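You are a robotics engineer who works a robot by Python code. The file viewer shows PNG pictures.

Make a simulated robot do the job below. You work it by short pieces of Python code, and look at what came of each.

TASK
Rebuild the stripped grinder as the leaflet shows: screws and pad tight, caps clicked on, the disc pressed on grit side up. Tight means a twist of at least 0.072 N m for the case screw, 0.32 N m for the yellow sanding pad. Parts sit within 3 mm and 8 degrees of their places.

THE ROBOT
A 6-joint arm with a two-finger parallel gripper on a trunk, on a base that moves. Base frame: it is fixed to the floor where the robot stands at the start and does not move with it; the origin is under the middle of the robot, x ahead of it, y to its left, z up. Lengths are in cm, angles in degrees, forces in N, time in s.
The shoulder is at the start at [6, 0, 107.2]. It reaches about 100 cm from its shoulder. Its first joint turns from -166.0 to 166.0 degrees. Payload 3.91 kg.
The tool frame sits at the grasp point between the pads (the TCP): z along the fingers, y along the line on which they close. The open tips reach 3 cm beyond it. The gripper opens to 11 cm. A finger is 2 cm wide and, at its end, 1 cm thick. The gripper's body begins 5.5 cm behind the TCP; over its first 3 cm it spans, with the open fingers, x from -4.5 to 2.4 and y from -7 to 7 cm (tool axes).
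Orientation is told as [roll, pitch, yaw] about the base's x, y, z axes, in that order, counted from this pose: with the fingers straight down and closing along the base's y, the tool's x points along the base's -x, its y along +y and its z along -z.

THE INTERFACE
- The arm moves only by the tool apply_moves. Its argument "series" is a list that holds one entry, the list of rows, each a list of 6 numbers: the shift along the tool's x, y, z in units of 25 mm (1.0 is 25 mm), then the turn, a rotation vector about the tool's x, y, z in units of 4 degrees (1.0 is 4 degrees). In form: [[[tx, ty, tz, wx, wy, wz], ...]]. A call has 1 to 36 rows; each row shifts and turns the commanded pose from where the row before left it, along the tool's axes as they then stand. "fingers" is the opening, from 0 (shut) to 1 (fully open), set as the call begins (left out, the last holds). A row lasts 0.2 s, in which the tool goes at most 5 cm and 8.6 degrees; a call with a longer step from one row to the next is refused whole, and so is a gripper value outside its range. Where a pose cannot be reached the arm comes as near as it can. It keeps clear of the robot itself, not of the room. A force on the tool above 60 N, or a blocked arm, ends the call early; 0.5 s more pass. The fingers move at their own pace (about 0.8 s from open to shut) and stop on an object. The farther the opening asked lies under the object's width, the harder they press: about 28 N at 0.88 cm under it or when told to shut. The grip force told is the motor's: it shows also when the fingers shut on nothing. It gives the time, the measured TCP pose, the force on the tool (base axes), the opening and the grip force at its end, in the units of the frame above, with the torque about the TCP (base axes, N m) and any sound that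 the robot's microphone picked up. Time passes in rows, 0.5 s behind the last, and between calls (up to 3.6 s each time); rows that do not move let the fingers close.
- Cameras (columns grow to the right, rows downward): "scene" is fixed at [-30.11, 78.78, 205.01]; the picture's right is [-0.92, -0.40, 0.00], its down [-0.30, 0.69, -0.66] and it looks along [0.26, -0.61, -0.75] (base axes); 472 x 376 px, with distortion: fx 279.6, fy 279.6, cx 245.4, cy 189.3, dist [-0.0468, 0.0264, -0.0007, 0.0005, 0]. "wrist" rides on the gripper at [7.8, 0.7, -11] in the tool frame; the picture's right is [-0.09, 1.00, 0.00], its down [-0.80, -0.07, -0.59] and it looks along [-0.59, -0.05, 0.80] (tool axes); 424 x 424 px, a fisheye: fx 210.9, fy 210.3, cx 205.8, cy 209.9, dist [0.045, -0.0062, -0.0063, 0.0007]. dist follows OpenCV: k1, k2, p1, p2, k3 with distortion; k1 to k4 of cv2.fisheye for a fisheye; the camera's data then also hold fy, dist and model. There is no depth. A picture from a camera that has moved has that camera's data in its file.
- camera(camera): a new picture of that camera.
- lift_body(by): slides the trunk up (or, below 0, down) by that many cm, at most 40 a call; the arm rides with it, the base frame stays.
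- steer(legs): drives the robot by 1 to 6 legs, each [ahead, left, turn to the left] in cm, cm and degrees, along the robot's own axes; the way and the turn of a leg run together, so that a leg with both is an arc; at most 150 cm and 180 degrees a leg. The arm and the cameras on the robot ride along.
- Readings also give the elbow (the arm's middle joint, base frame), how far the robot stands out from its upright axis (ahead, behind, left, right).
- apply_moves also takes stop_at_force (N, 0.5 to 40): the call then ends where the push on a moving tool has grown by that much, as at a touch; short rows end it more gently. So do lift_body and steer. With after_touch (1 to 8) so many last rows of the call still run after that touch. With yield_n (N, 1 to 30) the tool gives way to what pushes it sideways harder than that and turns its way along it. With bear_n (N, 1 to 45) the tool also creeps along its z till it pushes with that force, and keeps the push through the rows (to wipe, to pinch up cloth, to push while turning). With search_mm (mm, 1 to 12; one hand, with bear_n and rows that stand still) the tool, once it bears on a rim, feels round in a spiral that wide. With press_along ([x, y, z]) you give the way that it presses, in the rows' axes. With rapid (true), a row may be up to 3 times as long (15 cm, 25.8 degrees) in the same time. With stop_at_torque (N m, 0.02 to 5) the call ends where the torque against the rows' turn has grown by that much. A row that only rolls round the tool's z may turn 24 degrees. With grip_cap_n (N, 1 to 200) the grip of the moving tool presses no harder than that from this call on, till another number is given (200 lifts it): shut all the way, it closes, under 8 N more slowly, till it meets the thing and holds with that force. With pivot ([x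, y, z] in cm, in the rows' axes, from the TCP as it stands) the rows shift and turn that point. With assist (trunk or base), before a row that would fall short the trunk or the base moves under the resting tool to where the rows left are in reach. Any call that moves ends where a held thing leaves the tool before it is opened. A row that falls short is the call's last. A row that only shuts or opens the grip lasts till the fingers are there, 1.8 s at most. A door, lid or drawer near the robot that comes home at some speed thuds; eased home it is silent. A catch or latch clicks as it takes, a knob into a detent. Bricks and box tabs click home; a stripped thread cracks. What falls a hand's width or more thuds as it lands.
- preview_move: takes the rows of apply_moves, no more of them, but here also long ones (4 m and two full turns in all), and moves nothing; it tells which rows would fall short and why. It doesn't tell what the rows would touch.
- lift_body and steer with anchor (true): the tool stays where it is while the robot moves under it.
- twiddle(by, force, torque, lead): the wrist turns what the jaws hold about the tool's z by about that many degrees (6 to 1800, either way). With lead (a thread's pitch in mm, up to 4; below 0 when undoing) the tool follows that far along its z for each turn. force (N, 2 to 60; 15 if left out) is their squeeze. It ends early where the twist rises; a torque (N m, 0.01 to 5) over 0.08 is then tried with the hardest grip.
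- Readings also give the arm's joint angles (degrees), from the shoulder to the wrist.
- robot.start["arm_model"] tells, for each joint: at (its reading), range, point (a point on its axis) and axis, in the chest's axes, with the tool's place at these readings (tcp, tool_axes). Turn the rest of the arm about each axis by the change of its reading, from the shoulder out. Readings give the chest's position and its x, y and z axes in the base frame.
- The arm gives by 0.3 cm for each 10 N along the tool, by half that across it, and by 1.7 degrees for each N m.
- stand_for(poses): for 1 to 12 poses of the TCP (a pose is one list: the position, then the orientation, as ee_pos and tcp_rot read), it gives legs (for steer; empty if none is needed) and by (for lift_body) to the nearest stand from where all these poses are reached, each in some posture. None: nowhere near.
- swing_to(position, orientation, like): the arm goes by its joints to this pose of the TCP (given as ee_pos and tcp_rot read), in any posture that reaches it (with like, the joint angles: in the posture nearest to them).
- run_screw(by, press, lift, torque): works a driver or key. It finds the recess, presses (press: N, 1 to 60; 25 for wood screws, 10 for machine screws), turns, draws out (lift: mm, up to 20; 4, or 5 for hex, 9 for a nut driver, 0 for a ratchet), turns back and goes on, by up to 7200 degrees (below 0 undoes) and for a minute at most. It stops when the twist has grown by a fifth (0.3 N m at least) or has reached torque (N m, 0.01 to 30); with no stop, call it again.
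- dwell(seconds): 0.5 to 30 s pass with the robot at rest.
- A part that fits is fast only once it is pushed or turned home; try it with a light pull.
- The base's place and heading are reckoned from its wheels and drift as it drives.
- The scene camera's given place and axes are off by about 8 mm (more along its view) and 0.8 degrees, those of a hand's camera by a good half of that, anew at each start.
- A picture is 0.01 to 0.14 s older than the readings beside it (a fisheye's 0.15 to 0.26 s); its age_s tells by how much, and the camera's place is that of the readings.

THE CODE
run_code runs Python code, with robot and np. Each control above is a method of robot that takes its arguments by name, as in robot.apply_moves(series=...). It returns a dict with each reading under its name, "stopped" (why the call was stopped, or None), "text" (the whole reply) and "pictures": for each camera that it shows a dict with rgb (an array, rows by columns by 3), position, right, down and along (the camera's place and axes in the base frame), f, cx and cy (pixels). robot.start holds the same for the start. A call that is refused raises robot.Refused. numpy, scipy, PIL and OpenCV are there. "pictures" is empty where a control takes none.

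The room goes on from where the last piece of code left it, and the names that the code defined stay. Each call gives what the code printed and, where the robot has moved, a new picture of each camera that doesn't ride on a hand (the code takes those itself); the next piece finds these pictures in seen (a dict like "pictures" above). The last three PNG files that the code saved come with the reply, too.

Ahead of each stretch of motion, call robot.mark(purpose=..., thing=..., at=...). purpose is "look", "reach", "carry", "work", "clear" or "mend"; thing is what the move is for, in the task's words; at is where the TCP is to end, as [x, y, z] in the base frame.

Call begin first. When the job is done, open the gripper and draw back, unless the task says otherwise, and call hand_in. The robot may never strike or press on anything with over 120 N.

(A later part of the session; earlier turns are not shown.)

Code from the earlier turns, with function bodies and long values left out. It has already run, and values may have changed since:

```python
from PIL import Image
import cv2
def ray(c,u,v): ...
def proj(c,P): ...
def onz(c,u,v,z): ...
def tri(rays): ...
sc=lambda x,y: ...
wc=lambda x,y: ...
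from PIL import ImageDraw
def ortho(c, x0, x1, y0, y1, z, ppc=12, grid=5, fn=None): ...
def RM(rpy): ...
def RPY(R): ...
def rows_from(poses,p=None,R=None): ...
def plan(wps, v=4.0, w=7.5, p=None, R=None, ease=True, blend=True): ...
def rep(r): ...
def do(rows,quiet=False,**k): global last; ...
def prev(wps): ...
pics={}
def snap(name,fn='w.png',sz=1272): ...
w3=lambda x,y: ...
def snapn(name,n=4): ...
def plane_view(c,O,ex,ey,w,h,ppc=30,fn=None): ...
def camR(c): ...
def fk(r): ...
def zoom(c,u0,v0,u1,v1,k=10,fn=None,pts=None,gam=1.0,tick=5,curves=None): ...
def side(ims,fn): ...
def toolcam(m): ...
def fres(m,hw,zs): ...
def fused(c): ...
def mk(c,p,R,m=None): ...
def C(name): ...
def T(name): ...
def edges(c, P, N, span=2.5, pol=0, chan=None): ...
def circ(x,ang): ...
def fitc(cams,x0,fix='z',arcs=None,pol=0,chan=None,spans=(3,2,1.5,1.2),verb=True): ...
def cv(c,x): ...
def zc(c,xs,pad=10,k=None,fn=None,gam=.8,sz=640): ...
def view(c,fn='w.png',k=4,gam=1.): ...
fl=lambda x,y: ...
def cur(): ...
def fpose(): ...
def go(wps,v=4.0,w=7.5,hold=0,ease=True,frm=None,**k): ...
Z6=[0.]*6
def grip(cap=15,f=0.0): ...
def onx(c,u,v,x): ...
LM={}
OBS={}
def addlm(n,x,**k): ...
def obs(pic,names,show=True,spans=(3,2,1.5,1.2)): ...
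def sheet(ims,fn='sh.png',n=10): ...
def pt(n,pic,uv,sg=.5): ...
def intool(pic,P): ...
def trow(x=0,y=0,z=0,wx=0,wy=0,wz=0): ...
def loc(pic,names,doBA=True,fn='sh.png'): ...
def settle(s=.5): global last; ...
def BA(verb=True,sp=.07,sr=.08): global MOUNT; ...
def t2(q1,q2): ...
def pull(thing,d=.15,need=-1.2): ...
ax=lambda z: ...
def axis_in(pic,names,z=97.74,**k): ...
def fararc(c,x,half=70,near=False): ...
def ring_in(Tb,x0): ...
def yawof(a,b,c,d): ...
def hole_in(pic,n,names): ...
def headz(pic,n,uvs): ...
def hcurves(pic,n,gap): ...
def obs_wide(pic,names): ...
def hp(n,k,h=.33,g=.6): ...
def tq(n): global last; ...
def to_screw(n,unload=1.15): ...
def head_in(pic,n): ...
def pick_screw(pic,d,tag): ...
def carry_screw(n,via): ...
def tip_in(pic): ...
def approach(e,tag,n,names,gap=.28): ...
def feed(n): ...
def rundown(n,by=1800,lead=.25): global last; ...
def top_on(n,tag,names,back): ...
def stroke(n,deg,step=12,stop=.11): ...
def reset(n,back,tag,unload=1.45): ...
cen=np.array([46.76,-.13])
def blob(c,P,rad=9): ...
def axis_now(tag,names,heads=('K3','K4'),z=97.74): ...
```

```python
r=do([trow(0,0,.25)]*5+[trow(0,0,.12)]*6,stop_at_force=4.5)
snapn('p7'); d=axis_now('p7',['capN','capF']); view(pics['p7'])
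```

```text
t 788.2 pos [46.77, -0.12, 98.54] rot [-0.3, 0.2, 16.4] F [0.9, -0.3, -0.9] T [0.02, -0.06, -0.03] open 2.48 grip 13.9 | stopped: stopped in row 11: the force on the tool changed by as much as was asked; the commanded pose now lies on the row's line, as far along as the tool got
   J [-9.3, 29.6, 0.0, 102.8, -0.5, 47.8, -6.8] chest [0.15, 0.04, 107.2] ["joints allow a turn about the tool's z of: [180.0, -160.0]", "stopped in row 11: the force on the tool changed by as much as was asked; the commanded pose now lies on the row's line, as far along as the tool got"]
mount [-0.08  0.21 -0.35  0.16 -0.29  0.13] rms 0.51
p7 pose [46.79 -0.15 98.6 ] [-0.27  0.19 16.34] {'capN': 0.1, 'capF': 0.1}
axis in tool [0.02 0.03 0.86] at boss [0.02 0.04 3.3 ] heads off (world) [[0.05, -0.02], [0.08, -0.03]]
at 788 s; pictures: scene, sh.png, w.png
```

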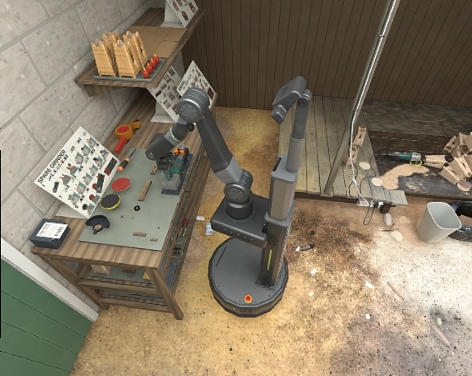

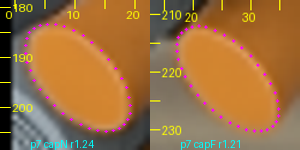

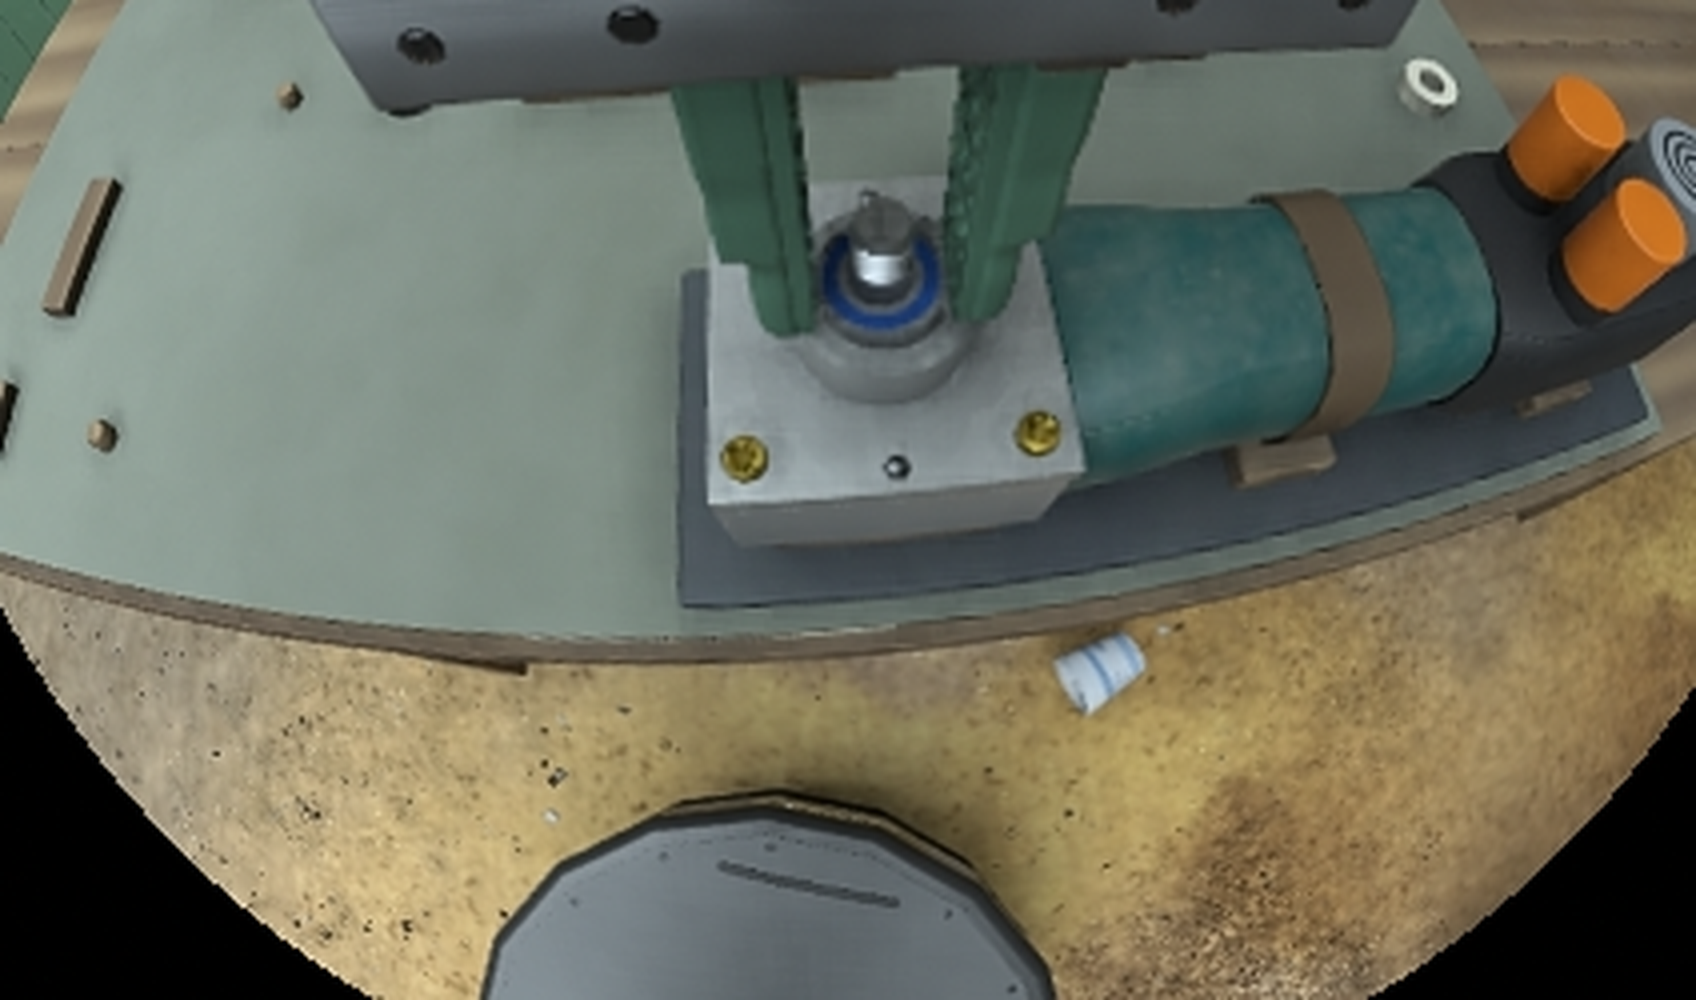

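```python
robot.mark(purpose='clear',thing='bearing',at=[cen[0],cen[1],98.8])
r=do([trow(0,0,-.1),Z6,Z6,Z6],fingers=.36)
snapn('p8'); d=axis_now('p8',['capN','capF']); c=C('p8')
s=fitc(c,[*cen,94.8,1.125],fix='xyr',pol=-1,chan=[-1,0,1],arcs=[(-60,-15),(45,100),(-110,-60)])
zoom(pics['p8'],175,150,230,205,12,'z.png',gam=.8,curves=[cv(c,[*cen,95.35,1.33]),cv(c,s)])
```

```text
t 789.6 pos [46.63, -0.04, 98.82] rot [-0.3, 0.3, 16.4] F [-0.3, 0.0, -1.0] T [0.0, 0.01, -0.01] open 3.98 grip 0.2 | stopped: None
   J [-9.3, 29.3, 0.0, 102.8, -0.4, 48.0, -6.8] chest [0.14, 0.05, 107.21] ['mean force: [0.34, 0.11, -0.04]', "joints allow a turn about the tool's z of: [180.0, -160.0]"]
mount [-0.08  0.21 -0.35  0.16 -0.29  0.13] rms 0.5
p8 pose [46.66 -0.06 98.75] [-0.22  0.29 16.34] {'capN': 0.0, 'capF': 0.1}
axis in tool [-0.08 -0.09  1.01] at boss [-0.09 -0.08  3.45] heads off (world) [[0.03, 0.06], [0.03, 0.07]]
circle [46.76, -0.13, 94.836, 1.125] med res px 0.09
at 790 s; pictures: scene, sh.png, z.png
```

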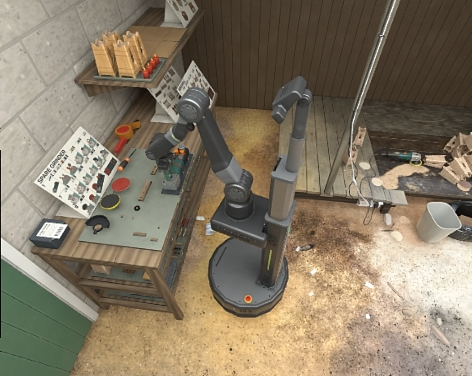

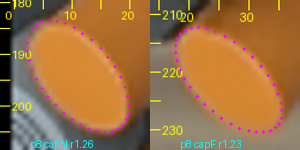

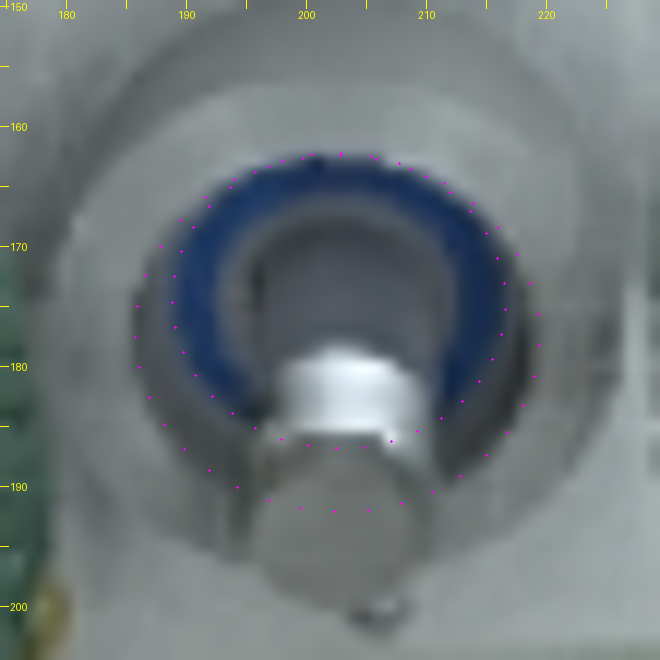

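```python
s=LM['spacer']['x'].copy(); p,R=fpose()
robot.mark(purpose='reach',thing='spacer',at=[s[0],s[1],92.6])
go([((p[0],p[1],102.2),(0,0,16.4)),((56,-7,103),(0,0,16.4)),((63.6,-18.5,98.5),(0,0,16.4)),((s[0],s[1],92.8),(0,0,16.4))],v=3.5,hold=2,fingers=.38)
snapn('q1'); view(pics['q1'])
loc('q1',['spacer']); c=C('q1'); s=LM['spacer']['x']
o=fitc(c,[s[0],s[1],s[2],1.28],fix='z',pol=-1,chan=[1,1,1],arcs=[(-90,130)])
bo=fitc(c,[o[0],o[1],s[2],.64],fix='z',pol=1,chan=[1,1,1])
lo=fitc(c,[o[0],o[1],86.87,o[3]],fix='xyr',arcs=[(150,245)],pol=0,chan=[1,1,1],spans=(2,1.5,1.2))
zc(c,[o,bo,lo],pad=5,fn='z.png',sz=600); print(intool('q1',o))
```

```text
t 792.5 pos [64.0, -20.45, 92.84] rot [-0.2, -0.1, 16.4] F [1.0, 0.2, 0.2] T [0.03, 0.02, -0.03] open 4.16 grip 0.0 | stopped: None
   J [13.3, 55.0, 0.0, 65.4, -0.1, 59.4, -29.7] chest [0.22, -0.04, 107.23] ['mean force: [-0.08, 0.26, -0.93]', "joints allow a turn about the tool's z of: [200.0, -140.0]"]
mount [-0.08  0.21 -0.35  0.16 -0.29  0.12] rms 0.5
q1 pose [ 64.   -20.48  92.79] [-0.11 -0.11 16.38] {'spacer': 0.0}
circle [63.899, -20.282, 87.833, 1.278] med res px 0.09
circle [63.9, -20.293, 87.833, 0.641] med res px 0.09
circle [63.899, -20.282, 86.927, 1.278] med res px 0.10
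[0.05 0.23 4.96]
at 793 s; pictures: scene, w.png, sh.png, z.png
```

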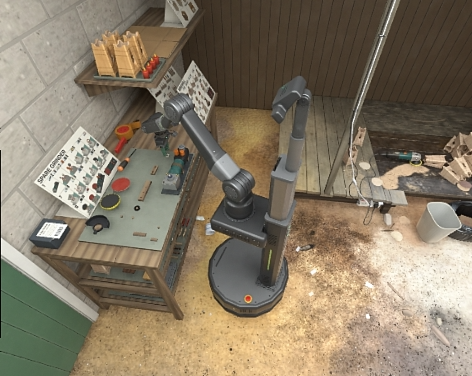

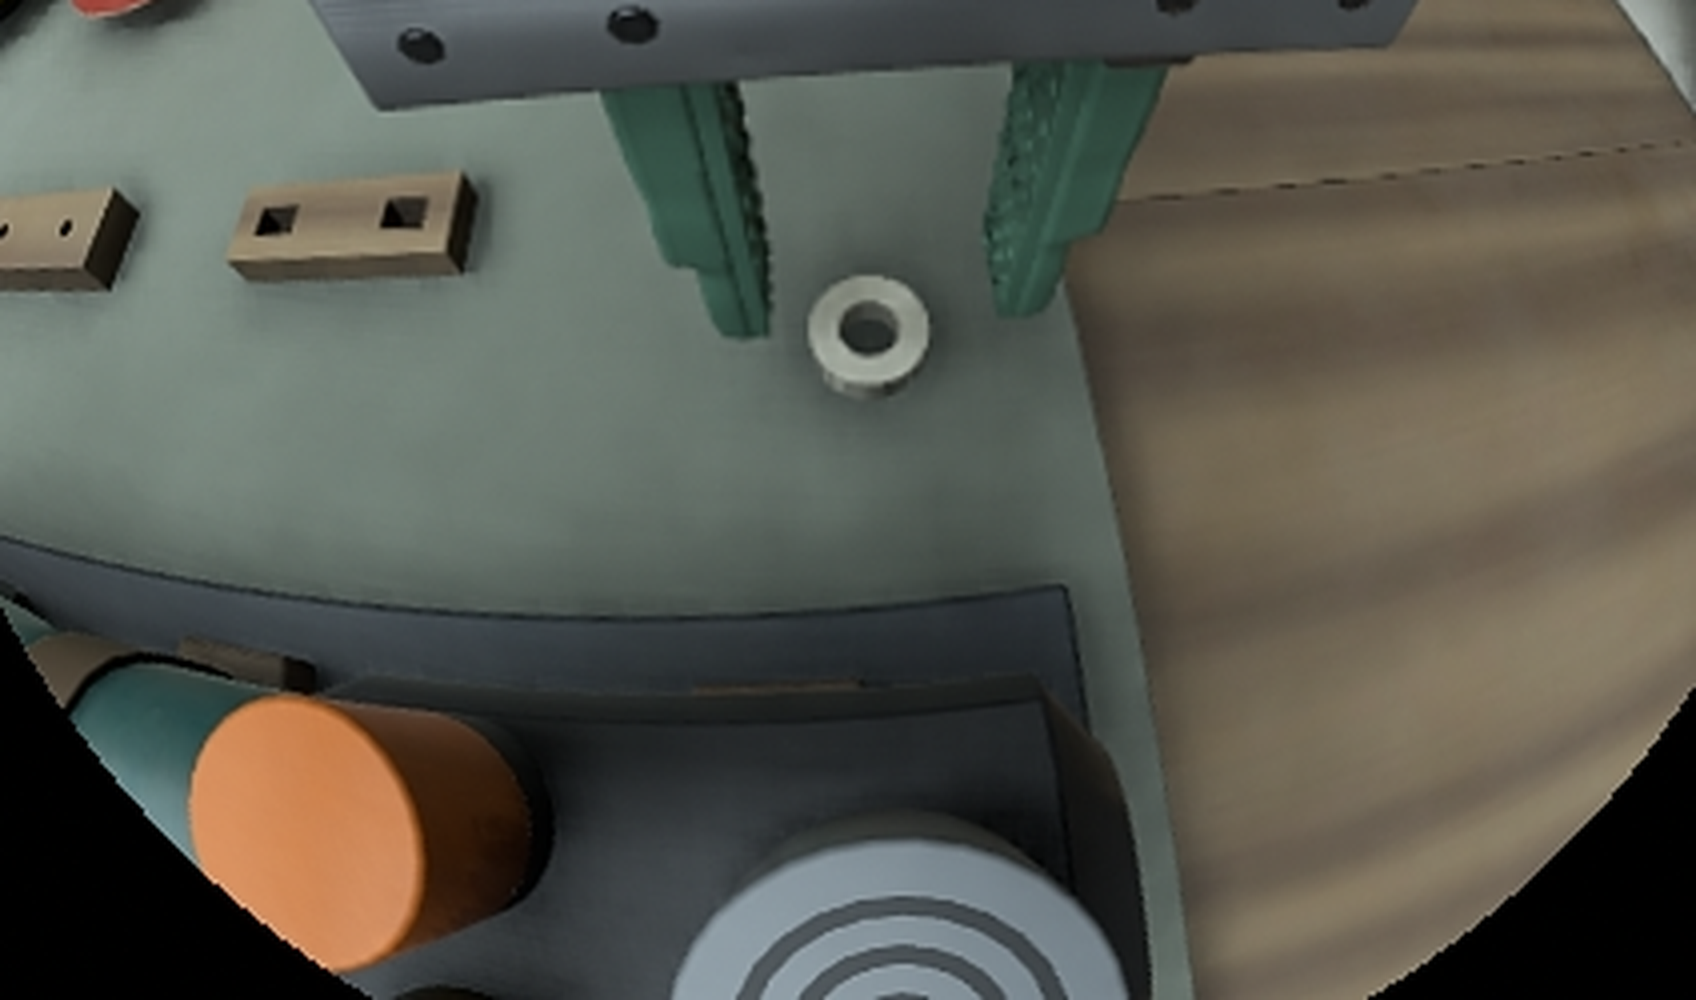

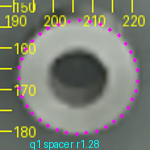

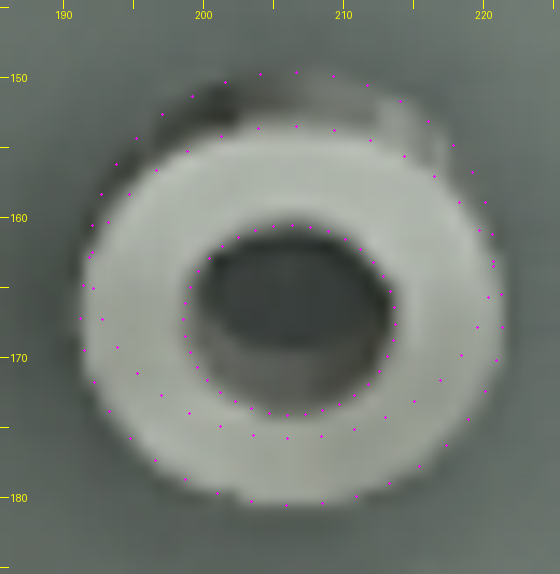

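```python
robot.mark(purpose='reach',thing='spacer',at=[63.9,-20.28,90.7])
r=do([trow(0.0,.22,.8),trow(0,0,.75),trow(0,0,.6),Z6],stop_at_force=6)
r=grip(15)
snapn('q2'); Tb=T('q2'); print(C('q2')['pose'][0])
zt=C('q2')['pose'][0][2]-87.83
sp_=fitc(Tb,[0,-.03,zt,.64],fix='zr',pol=1,chan=[1,1,1]); zc(Tb,[sp_],pad=14,fn='z.png')
```

```text
t 793.8 pos [63.85, -20.36, 90.72] rot [-0.2, -0.1, 16.4] F [-0.6, -0.3, -0.9] T [0.01, 0.03, 0.02] open 4.16 grip 0.0 | stopped: None
   J [13.2, 56.7, 0.0, 66.1, -0.1, 56.9, -29.5] chest [0.23, -0.04, 107.23] ["joints allow a turn about the tool's z of: [200.0, -140.0]"]
t 795.2 pos [63.98, -20.34, 90.63] rot [0.1, 0.1, 16.4] F [0.2, -1.0, -0.2] T [-0.01, 0.01, -0.02] open 2.45 grip 13.5 | stopped: None
   J [13.2, 56.9, 0.0, 65.7, 0.0, 57.4, -29.6] chest [0.23, -0.03, 107.23] ['mean force: [-0.17, 0.13, -0.01]', "joints allow a turn about the tool's z of: [200.0, -140.0]"]
[ 63.98 -20.35  90.63]
circle [-0.027, 0.001, 2.796, 0.64] med res px 0.10
at 795 s; pictures: scene, z.png
```

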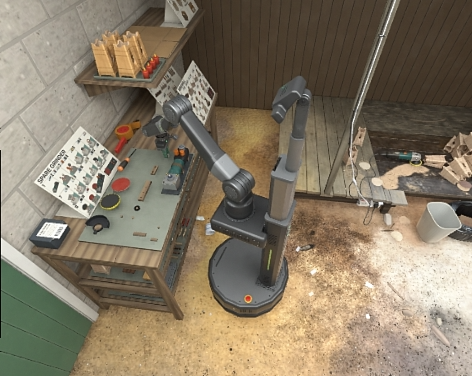

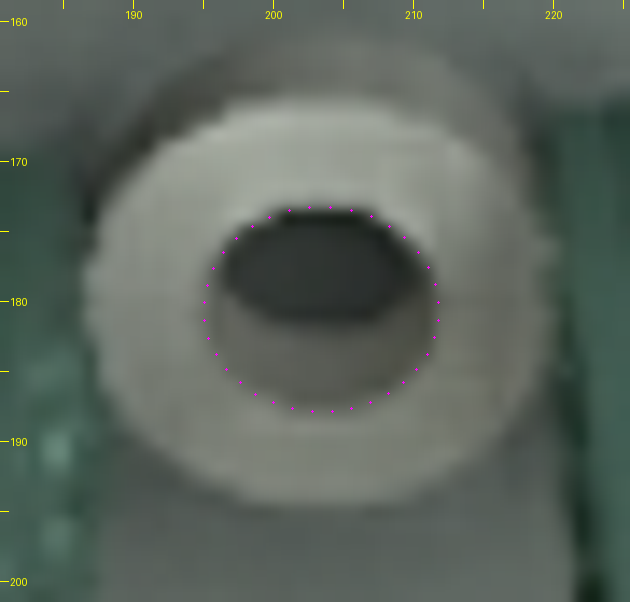

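```python
robot.mark(purpose='carry',thing='spacer',at=[cen[0],cen[1],102.1])
p=cur()[0]
go([((p[0],p[1],94),(0,0,16.4)),((62.5,-17,101),(0,0,16.4)),((54,-7.5,103.6),(0,0,16.4)),((cen[0]+.4,cen[1]-.5,103.4),(0,0,16.4)),((cen[0],cen[1],102.2),(0,0,16.4))],v=3.4,hold=2)
snapn('q3'); view(pics['q3']); d=axis_now('q3',['capN','capF','flange'])
Tb=T('q3'); sp2=fitc(Tb,[0,-.03,2.8,1.28],fix='zr',pol=-1,chan=[1,1,1],arcs=[(-50,50),(130,230)])
c=C('q3'); zoom(pics['q3'],175,125,230,200,11,'z.png',gam=.8,curves=[cv(c,[*cen,95.35,1.33]),cv(Tb,sp2)])
```

```text
t 798.1 pos [46.55, -0.0, 102.11] rot [-0.1, -0.4, 16.3] F [-0.4, 0.7, -0.5] T [0.0, -0.03, 0.0] open 2.45 grip 13.0 | stopped: None
   J [-9.4, 25.4, 0.0, 101.4, -0.1, 52.8, -7.0] chest [0.05, -0.01, 107.26] ['mean force: [-0.26, 0.18, -0.26]', "joints allow a turn about the tool's z of: [180.0, -160.0]"]
mount [-0.08  0.21 -0.35  0.16 -0.29  0.12] rms 0.5
q3 pose [ 46.62   0.01 102.04] [-0.09 -0.4  16.24] {'capN': 0.1, 'capF': 0.1, 'flange': 0.1}
axis in tool [-0.06 -0.16  4.3 ] at boss [-0.04 -0.16  6.74] heads off (world) [[0.05, 0.01], [0.09, 0.0]]
circle [-0.011, 0.003, 2.8, 1.28] med res px 0.16
at 798 s; pictures: scene, w.png, sh.png, z.png
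```

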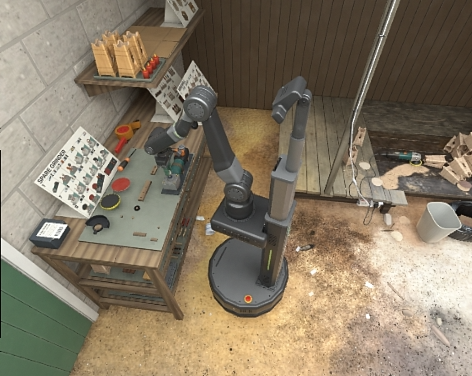

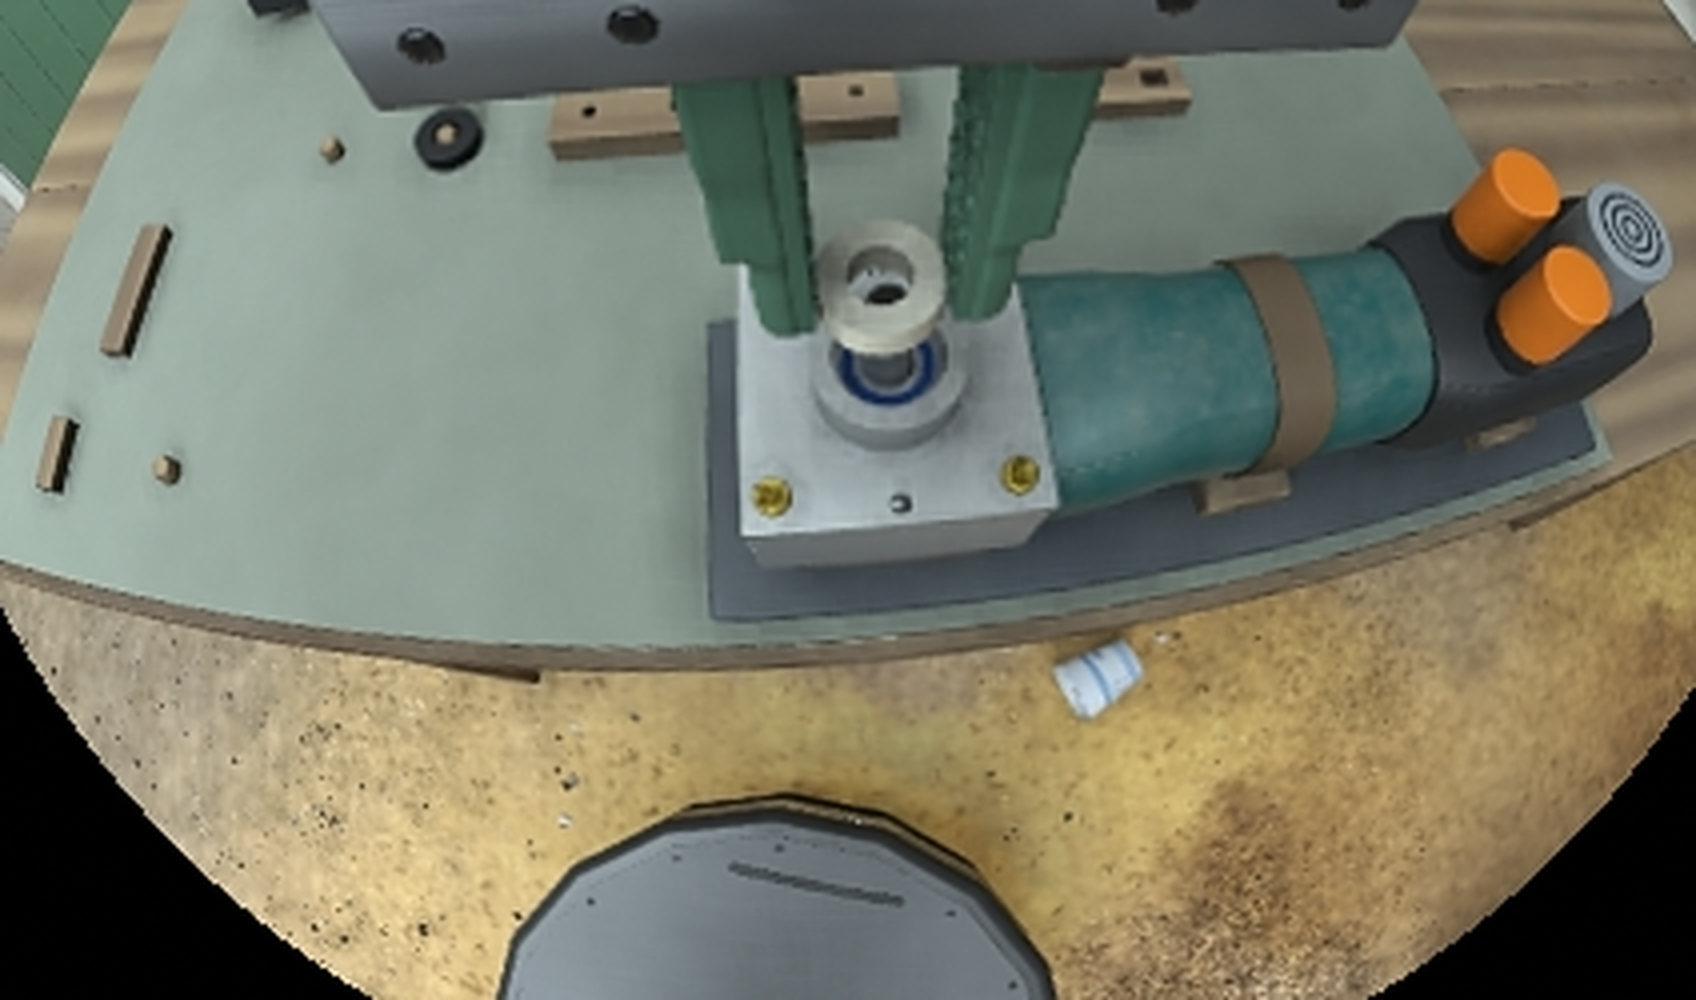

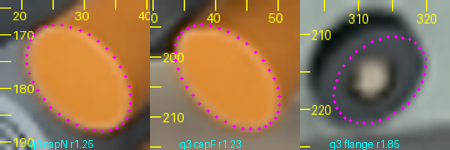

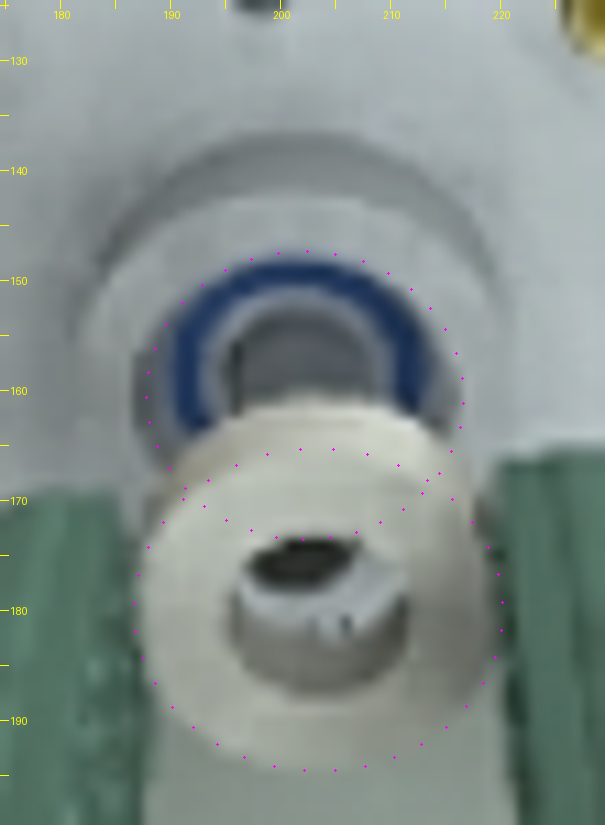

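```python
OBS['q3'].pop('flange')
def axis_now(tag,names,heads=('K3','K4'),z=97.74):
    loc(tag,names); c=C(tag)
    off=np.array([onz(c,*blob(c,[*LM[n]['x'][:2],93.92]),93.92)[:2]-LM[n]['x'][:2] for n in heads])
    o=off.mean(0)-[.02,.055] if len(heads) else np.zeros(2)
    d=intool(tag,[cen[0]+o[0],cen[1]+o[1],z])
    print('axis in tool',d,'at boss',intool(tag,[cen[0]+o[0],cen[1]+o[1],95.3]),'heads off',np.round(off,2).tolist()); return d
robot.mark(purpose='carry',thing='spacer',at=[cen[0],cen[1],98.6])
do([trow(-.07,-.18,.2),trow(0,0,.15),Z6,Z6],quiet=True)
snapn('q4'); d=axis_now('q4',['capN','capF'])
```

```text
mount [-0.08  0.21 -0.35  0.16 -0.29  0.12] rms 0.5
q4 pose [ 46.71  -0.24 101.8 ] [-0.08 -0.43 16.34] {'capN': 0.1, 'capF': 0.1}
axis in tool [-0.05  0.07  4.06] at boss [-0.03  0.07  6.5 ] heads off [[0.02, 0.03], [0.04, 0.02]]
at 799 s; pictures: scene, sh.png
```

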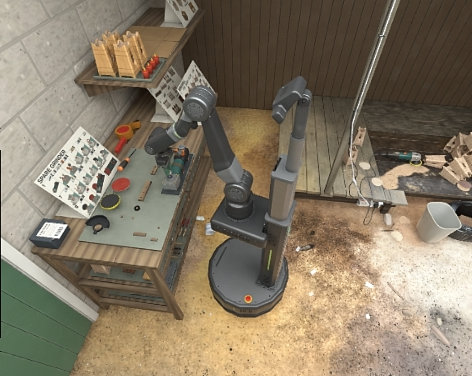

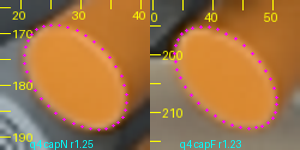

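```python
r=do([trow(-.02,.04,.25)]+[trow(0,0,.3)]*9+[trow(0,0,.14)]*6,stop_at_force=4.5)
snapn('q5'); d=axis_now('q5',['capN','capF']); view(pics['q5'])
```

```text
t 802.5 pos [46.79, -0.1, 98.61] rot [0.0, -0.4, 16.3] F [-0.1, 0.3, 1.6] T [0.04, -0.01, -0.01] open 2.45 grip 13.8 | stopped: stopped in row 15: the force on the tool changed by as much as was asked; the commanded pose now lies on the row's line, as far along as the tool got
   J [-9.0, 29.4, 0.0, 103.0, 0.0, 47.1, -7.4] chest [0.06, -0.0, 107.25] ["joints allow a turn about the tool's z of: [180.0, -160.0]", "stopped in row 15: the force on the tool changed by as much as was asked; the commanded pose now lies on the row's line, as far along as the tool got"]
mount [-0.08  0.21 -0.35  0.16 -0.29  0.13] rms 0.5
q5 pose [46.76 -0.13 98.58] [ 0.02 -0.41 16.3 ] {'capN': 0.1, 'capF': 0.1}
axis in tool [-0.   -0.02  0.84] at boss [ 0.02 -0.02  3.28] heads off [[0.03, 0.04], [0.05, 0.04]]
at 803 s; pictures: scene, sh.png, w.png
```

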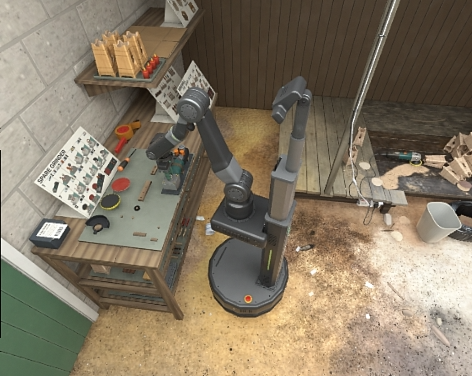

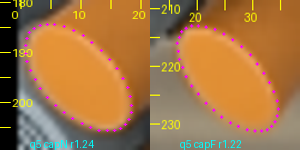

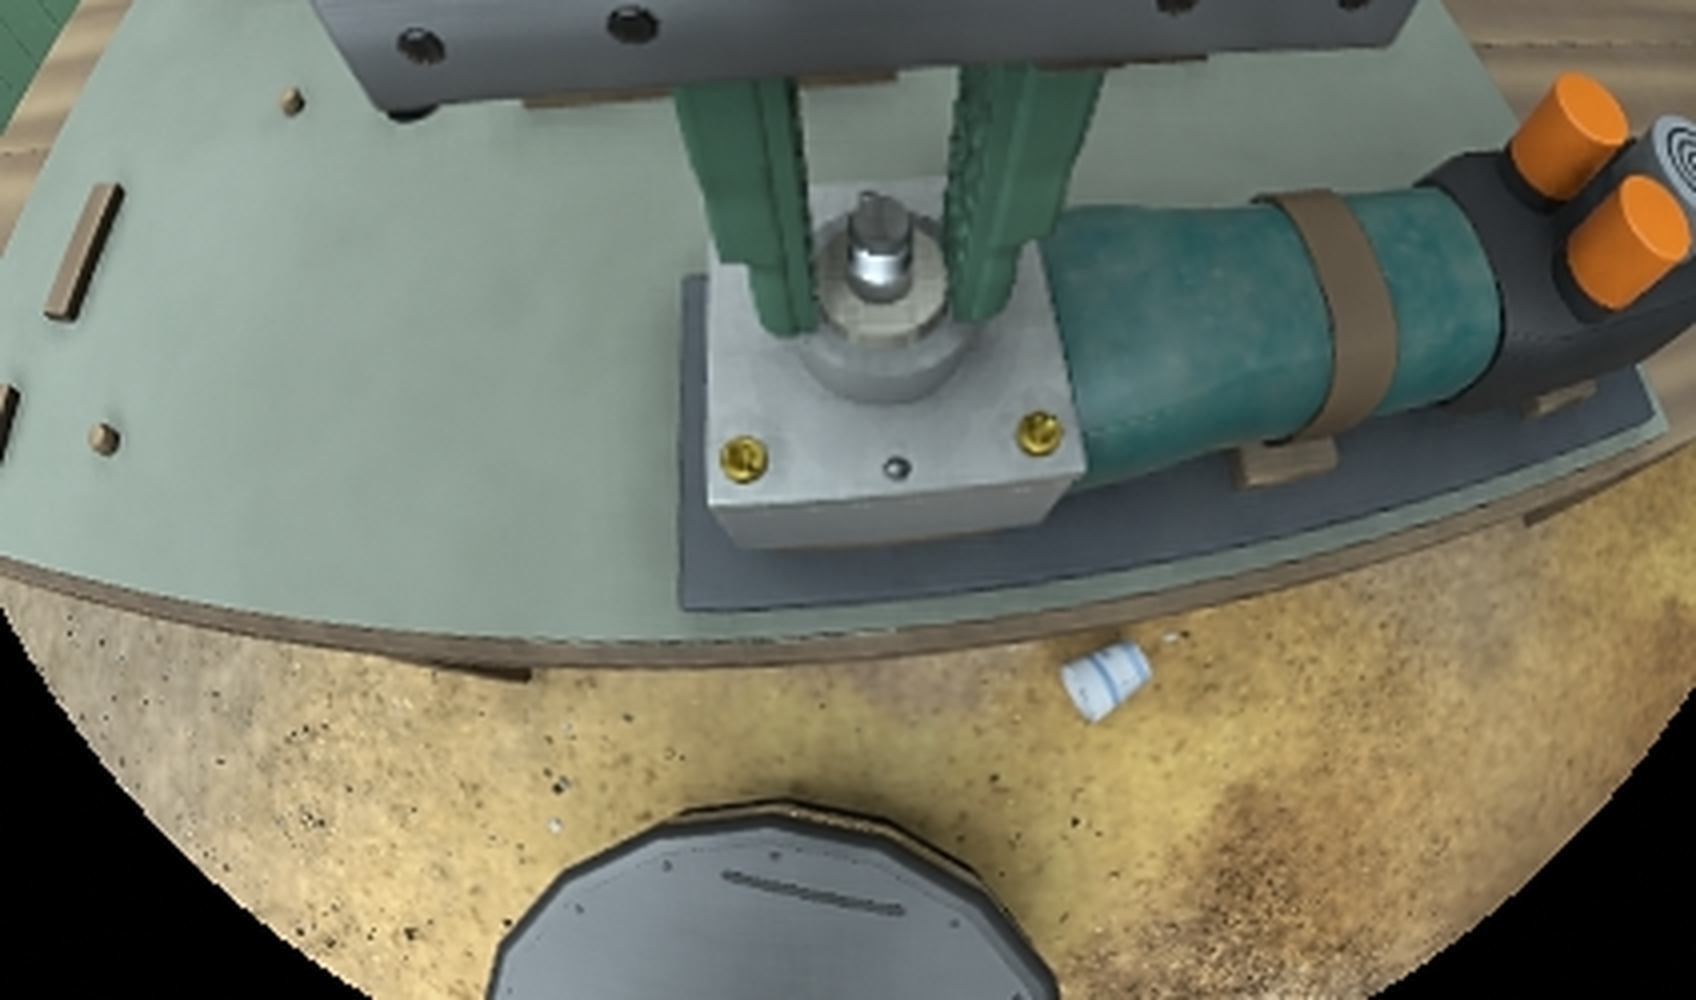

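```python
robot.mark(purpose='clear',thing='spacer',at=[cen[0],cen[1],98.8])
r=do([trow(0,0,-.1),Z6,Z6,Z6],fingers=.36)
snapn('q6'); d=axis_now('q6',['capN','capF']); c=C('q6')
s=fitc(c,[*cen,95.75,1.28],fix='xyr',pol=-1,chan=[1,1,0],arcs=[(-60,-15),(45,100),(-110,-60)])
zoom(pics['q6'],175,150,230,205,10,'z.png',gam=.8,curves=[cv(c,s)])
G0=np.array([67,37,89.5]); ims=[]
for n in pics:
    try: c=C(n)
    except Exception as e: continue
    q=G0-np.array(c['position']); 
    ang=np.degrees(np.arccos(q@np.array(c['along'])/np.linalg.norm(q))); uv=proj(c,G0)
    if ang<62 and 5<uv[0]<419 and 5<uv[1]<(228 if 60<uv[0]<350 else 300): print(n,np.round(c['position'],1),uv.round(),round(np.linalg.norm(q),1))
```

```text
t 803.9 pos [46.93, -0.12, 98.69] rot [0.0, -0.4, 16.3] F [-0.1, 0.8, 0.0] T [0.05, -0.02, 0.03] open 3.94 grip 0.0 | stopped: None
   J [-9.0, 29.4, 0.0, 102.8, 0.0, 47.3, -7.4] chest [0.06, -0.01, 107.26] ['mean force: [0.09, -0.18, 0.14]', "joints allow a turn about the tool's z of: [180.0, -160.0]"]
mount [-0.08  0.21 -0.35  0.16 -0.29  0.12] rms 0.5
q6 pose [46.86 -0.12 98.62] [-0.03 -0.38 16.26] {'capN': 0.0, 'capF': 0.1}
axis in tool [ 0.09 -0.    0.87] at boss [ 0.1  -0.    3.31] heads off [[0.04, 0.04], [0.06, 0.03]]
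circle [46.76, -0.13, 95.814, 1.28] med res px 0.17
a1 [ 44.7  10.9 119.4] [310. 228.] 45.5
b3 [ 50.7 -17.3 114.2] [413. 237.] 61.9
b4 [ 46.3 -18.9 112.7] [408. 254.] 64.0
b5 [ 45.9 -18.8 110.8] [410. 261.] 63.3
b7 [ 43.  -20.2 112.9] [401. 263.] 66.3
b7b [ 43.  -20.2 112.9] [401. 263.] 66.3
b8 [ 43.  -20.1 112.9] [401. 263.] 66.2
b9 [ 42.6 -19.8 111.9] [402. 267.] 65.8
b10 [ 42.8 -19.8 110.6] [404. 270.] 65.2
c3 [ 40.2  30.8 104.9] [ 54. 252.] 31.6
c4 [ 45.9 -24.  112.1] [415. 256.] 68.4
d1 [ 52.1  -5.7 104.9] [417. 260.] 47.8
d2 [ 46.2 -19.  113.6] [405. 251.] 64.4
d3 [ 46.  -18.9 111. ] [409. 259.] 63.5
d4 [ 46.  -18.8 109.9] [414. 261.] 63.1
d6 [ 42.8 -19.7 113. ] [401. 263.] 66.0
d7 [ 42.7 -19.8 111. ] [405. 269.] 65.4
d8 [ 42.6 -20.  109.8] [406. 267.] 65.2
e2 [ 45.9 -24.1 112.4] [416. 257.] 68.6
e3 [ 45.7 -23.8 110.3] [419. 263.] 67.7
f0 [ 48.   -5.1 114.1] [381. 241.] 52.3
f4 [ 39.   -1.6 112.5] [350. 273.] 53.0
f5 [ 38.8  -1.6 111.1] [352. 279.] 52.4
f6 [ 39.   -1.6 107.7] [359. 291.] 51.0
f7 [ 38.9  -1.5 107.6] [359. 291.] 51.0
g4 [ 39.2  -1.3 108.9] [358. 286.] 51.1
g5 [ 39.2  -1.5 107.4] [360. 290.] 50.8
h3 [ 39.   -1.4 112.7] [350. 272.] 52.9
h4 [ 38.9  -1.4 107.9] [359. 290.] 51.0
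h5 [ 38.9  -1.4 107.7] [359. 290.] 50.9
h6 [ 39.   -1.3 107.7] [358. 291.] 50.9
i3 [ 39.2  -1.4 108.4] [358. 287.] 51.1
j0 [ 45.6   0.2 113.1] [361. 250.] 48.7
j1 [ 53.    2.3 104.9] [400. 254.] 40.4
j2 [ 53.    2.4 103.5] [404. 260.] 39.9
j3 [ 43.   -3.6 111.4] [368. 268.] 52.0
j4 [ 42.8  -3.5 110.5] [369. 272.] 51.6
j5 [ 42.8  -3.3 110.3] [369. 272.] 51.4
j6 [ 42.8  -3.3 108.5] [373. 279.] 50.7
j7 [ 42.9  -3.3 108.3] [373. 279.] 50.6
j8 [ 42.5  -3.3 108.3] [375. 277.] 50.8
j12 [ 42.7  -3.5 108.3] [374. 277.] 50.8
j17 [ 42.7  -3.4 109.4] [373. 273.] 51.2
k1 [ 51.8   5.6 104.8] [386. 260.] 38.1
m2 [ 50.9   9.3 104.8] [368. 263.] 35.5
m5 [ 41.1   2.2 109. ] [352. 281.] 47.6
m6 [ 41.    2.3 108.5] [352. 283.] 47.4
n1 [ 49.8  12.6 104.7] [351. 268.] 33.5
n2 [ 37.1  -5.1 110.8] [359. 284.] 55.9
n3 [ 37.2  -5.  110.7] [359. 284.] 55.7
n4 [ 37.2  -5.  108.4] [363. 292.] 54.8
p5 [ 39.1  -1.2 111.7] [352. 278.] 52.3
p6 [ 39.1  -1.3 111.6] [352. 277.] 52.3
p7 [ 39.2  -1.4 110. ] [356. 283.] 51.7
p8 [ 39.   -1.3 110.1] [355. 283.] 51.7
q5 [ 39.   -1.4 109.9] [355. 281.] 51.7
q6 [ 39.1  -1.4 109.9] [355. 281.] 51.7
at 804 s; pictures: scene, sh.png, z.png
```

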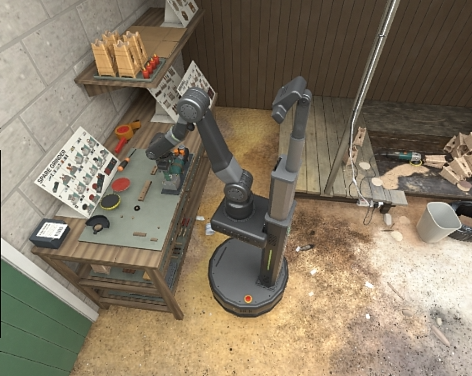

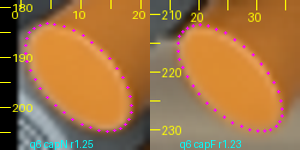

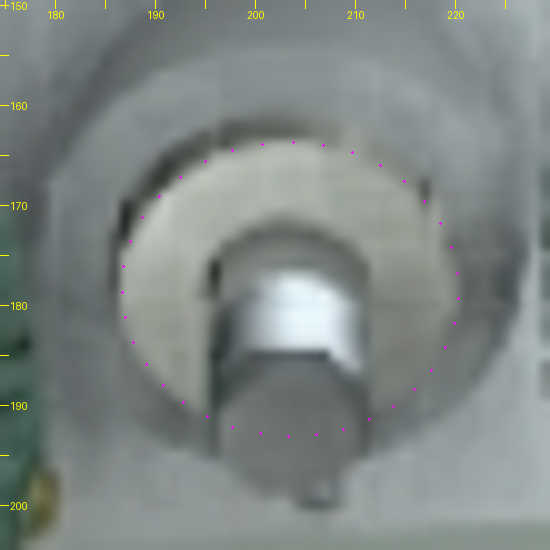

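```python
def persp(c,P,half,n=420,gam=.6):
    o=np.array(c['position']); a=np.array(P,float)-o; D=np.linalg.norm(a); a/=D
    r=np.cross(a,[0,0,1.]); r/=np.linalg.norm(r); dn=np.cross(a,r)
    t=(np.arange(n)+.5)/n*2-1
    Q=np.array(P)+half*(t[None,:,None]*r+t[:,None,None]*dn)
    uv=proj(c,Q).astype(np.float32)
    im=cv2.remap(c['rgb'],uv[...,0],uv[...,1],cv2.INTER_CUBIC)
    return Image.fromarray((255*(im/255.)**gam).astype(np.uint8))
def tile(ims,m,fn):
    w,h=ims[0].size; o=Image.new('RGB',(w*m,h*((len(ims)-1)//m+1)))
    for i,x in enumerate(ims): o.paste(x,(w*(i%m),h*(i//m)))
    o.save(fn)
ims=[]
for n in ['a1','a2','c3','n1','j11','j13','d5','i1']:
    im=persp(C(n),G0,9); ImageDraw.Draw(im).text((4,4),n+str(np.round(C(n)['position'])),fill=(255,255,0)); ims.append(im)
tile(ims,4,'g.png')
```

```text
at 804 s; pictures: g.png
```

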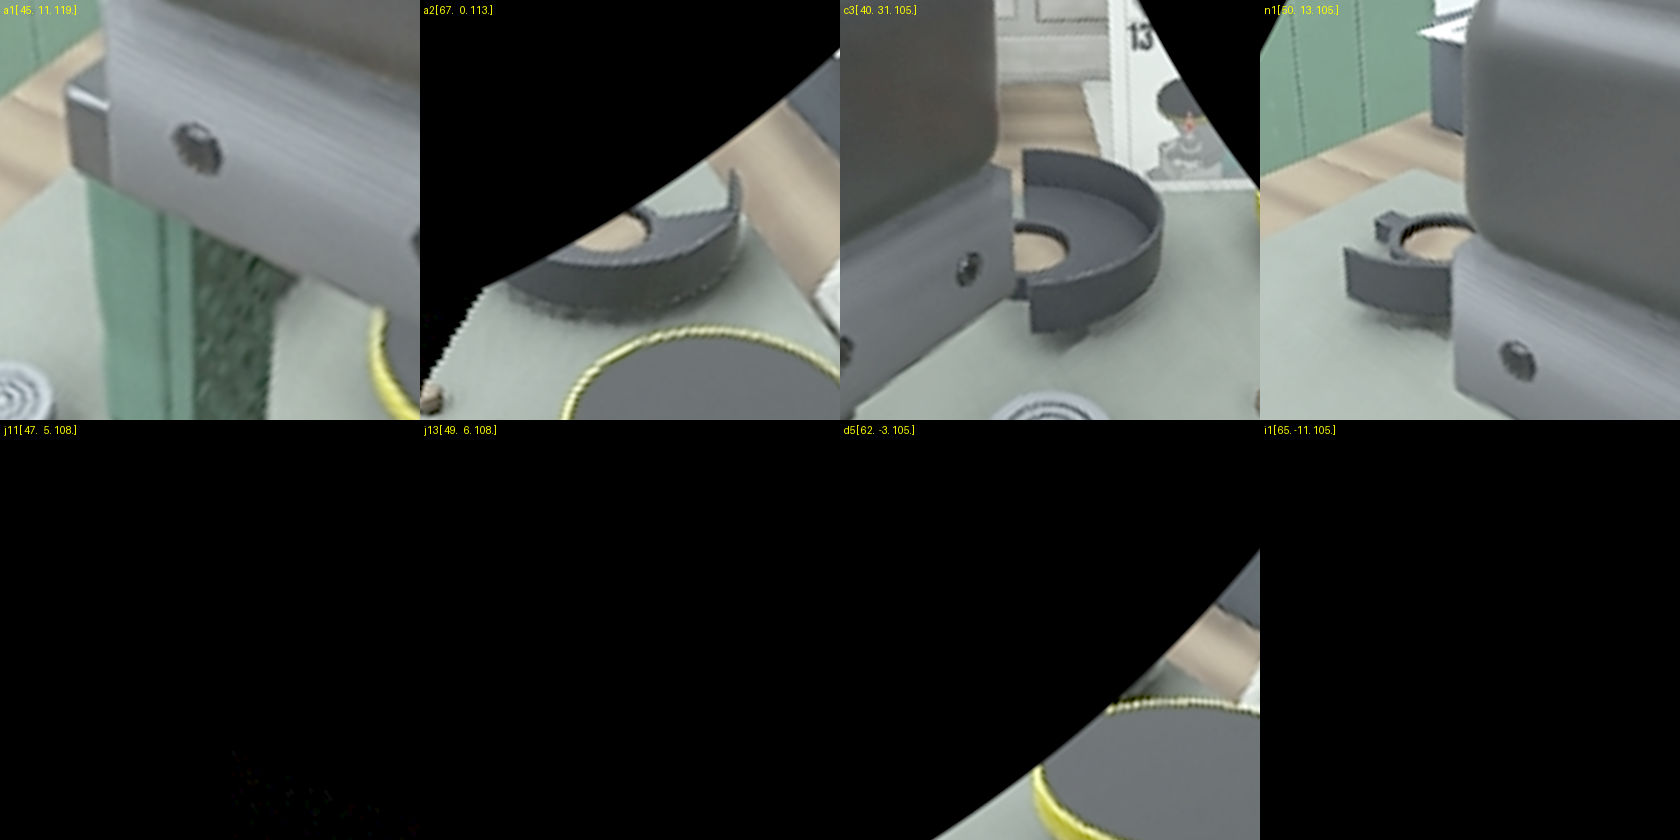

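```python
def pray(c,P,half,x,y,n=420):
    o=np.array(c['position']); a=np.array(P,float)-o; a/=np.linalg.norm(a)
    r=np.cross(a,[0,0,1.]); r/=np.linalg.norm(r); dn=np.cross(a,r)
    Q=np.array(P)+half*(((x+.5)/n*2-1)*r+((y+.5)/n*2-1)*dn); d=Q-o; return o,d/np.linalg.norm(d)
R_=lambda n,x,y:pray(C(n),G0,9,x,y)
print('near end top',tri([R_('c3',191,283),R_('n1',86,250)]))
print('near end bottom',tri([R_('c3',191,331),R_('n1',86,297)]))
print('far end top',tri([R_('c3',183,151),R_('a2',313,168)]))
print('post',tri([R_('c3',183,252),R_('n1',188,243),R_('a2',178,228)]))
ims=[]
for n in ['c3','n1','m2','k1']:
    im=persp(C(n),G0,8,n=800); ImageDraw.Draw(im).text((4,4),n+str(np.round(C(n)['position'])),fill=(255,255,0)); ims.append(im)
tile(ims[:2],2,'g.png')
```

```text
near end top (array([60.75, 36.21, 90.  ]), [0.04, 0.04])
near end bottom (array([60.59, 36.19, 87.98]), [0.06, 0.06])
far end top (array([71.59, 39.42, 90.04]), [0.1, 0.1])
post (array([65.85, 37.68, 87.99]), [0.21, 0.4, 0.26])
at 804 s; pictures: g.png
```

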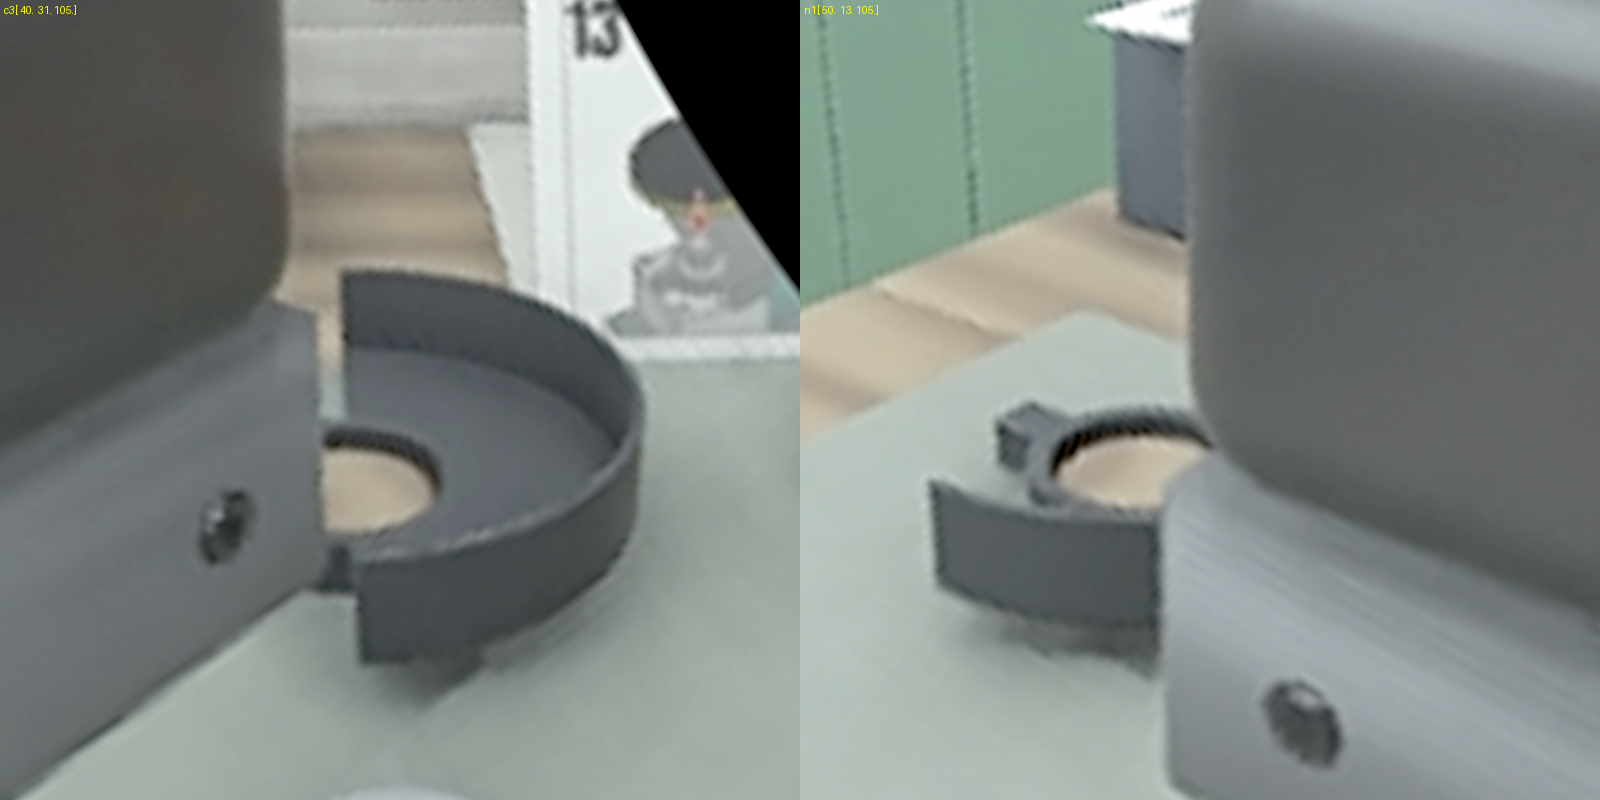

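```python
eb=np.array([np.cos(np.radians(16.4)),np.sin(np.radians(16.4))]); nb=np.array([-eb[1],eb[0]])
gc=np.array([66.15,37.8]); gp=gc-5.52*nb; p,R=fpose()
robot.mark(purpose='reach',thing='guard',at=[gp[0],gp[1],94.5])
go([((p[0],p[1],102.2),(0,0,16.4)),((53,9,103),(0,0,16.4)),((65.5,29,99.5),(0,0,16.4)),((gp[0],gp[1],94.6),(0,0,16.4))],v=3.8,hold=2,fingers=.22)
snapn('r1'); view(pics['r1'],gam=.7)
```

```text
t 808.0 pos [67.55, 32.5, 94.54] rot [-0.2, 0.4, 16.5] F [-0.1, 0.4, -0.4] T [0.0, 0.0, -0.01] open 2.44 grip 0.0 | stopped: None
   J [-33.3, 63.8, 0.0, 43.5, -0.2, 72.9, 16.9] chest [0.19, 0.11, 107.2] ['mean force: [0.0, 0.22, -0.24]', "joints allow a turn about the tool's z of: [150.0, -190.0]"]
at 808 s; pictures: scene, w.png
```

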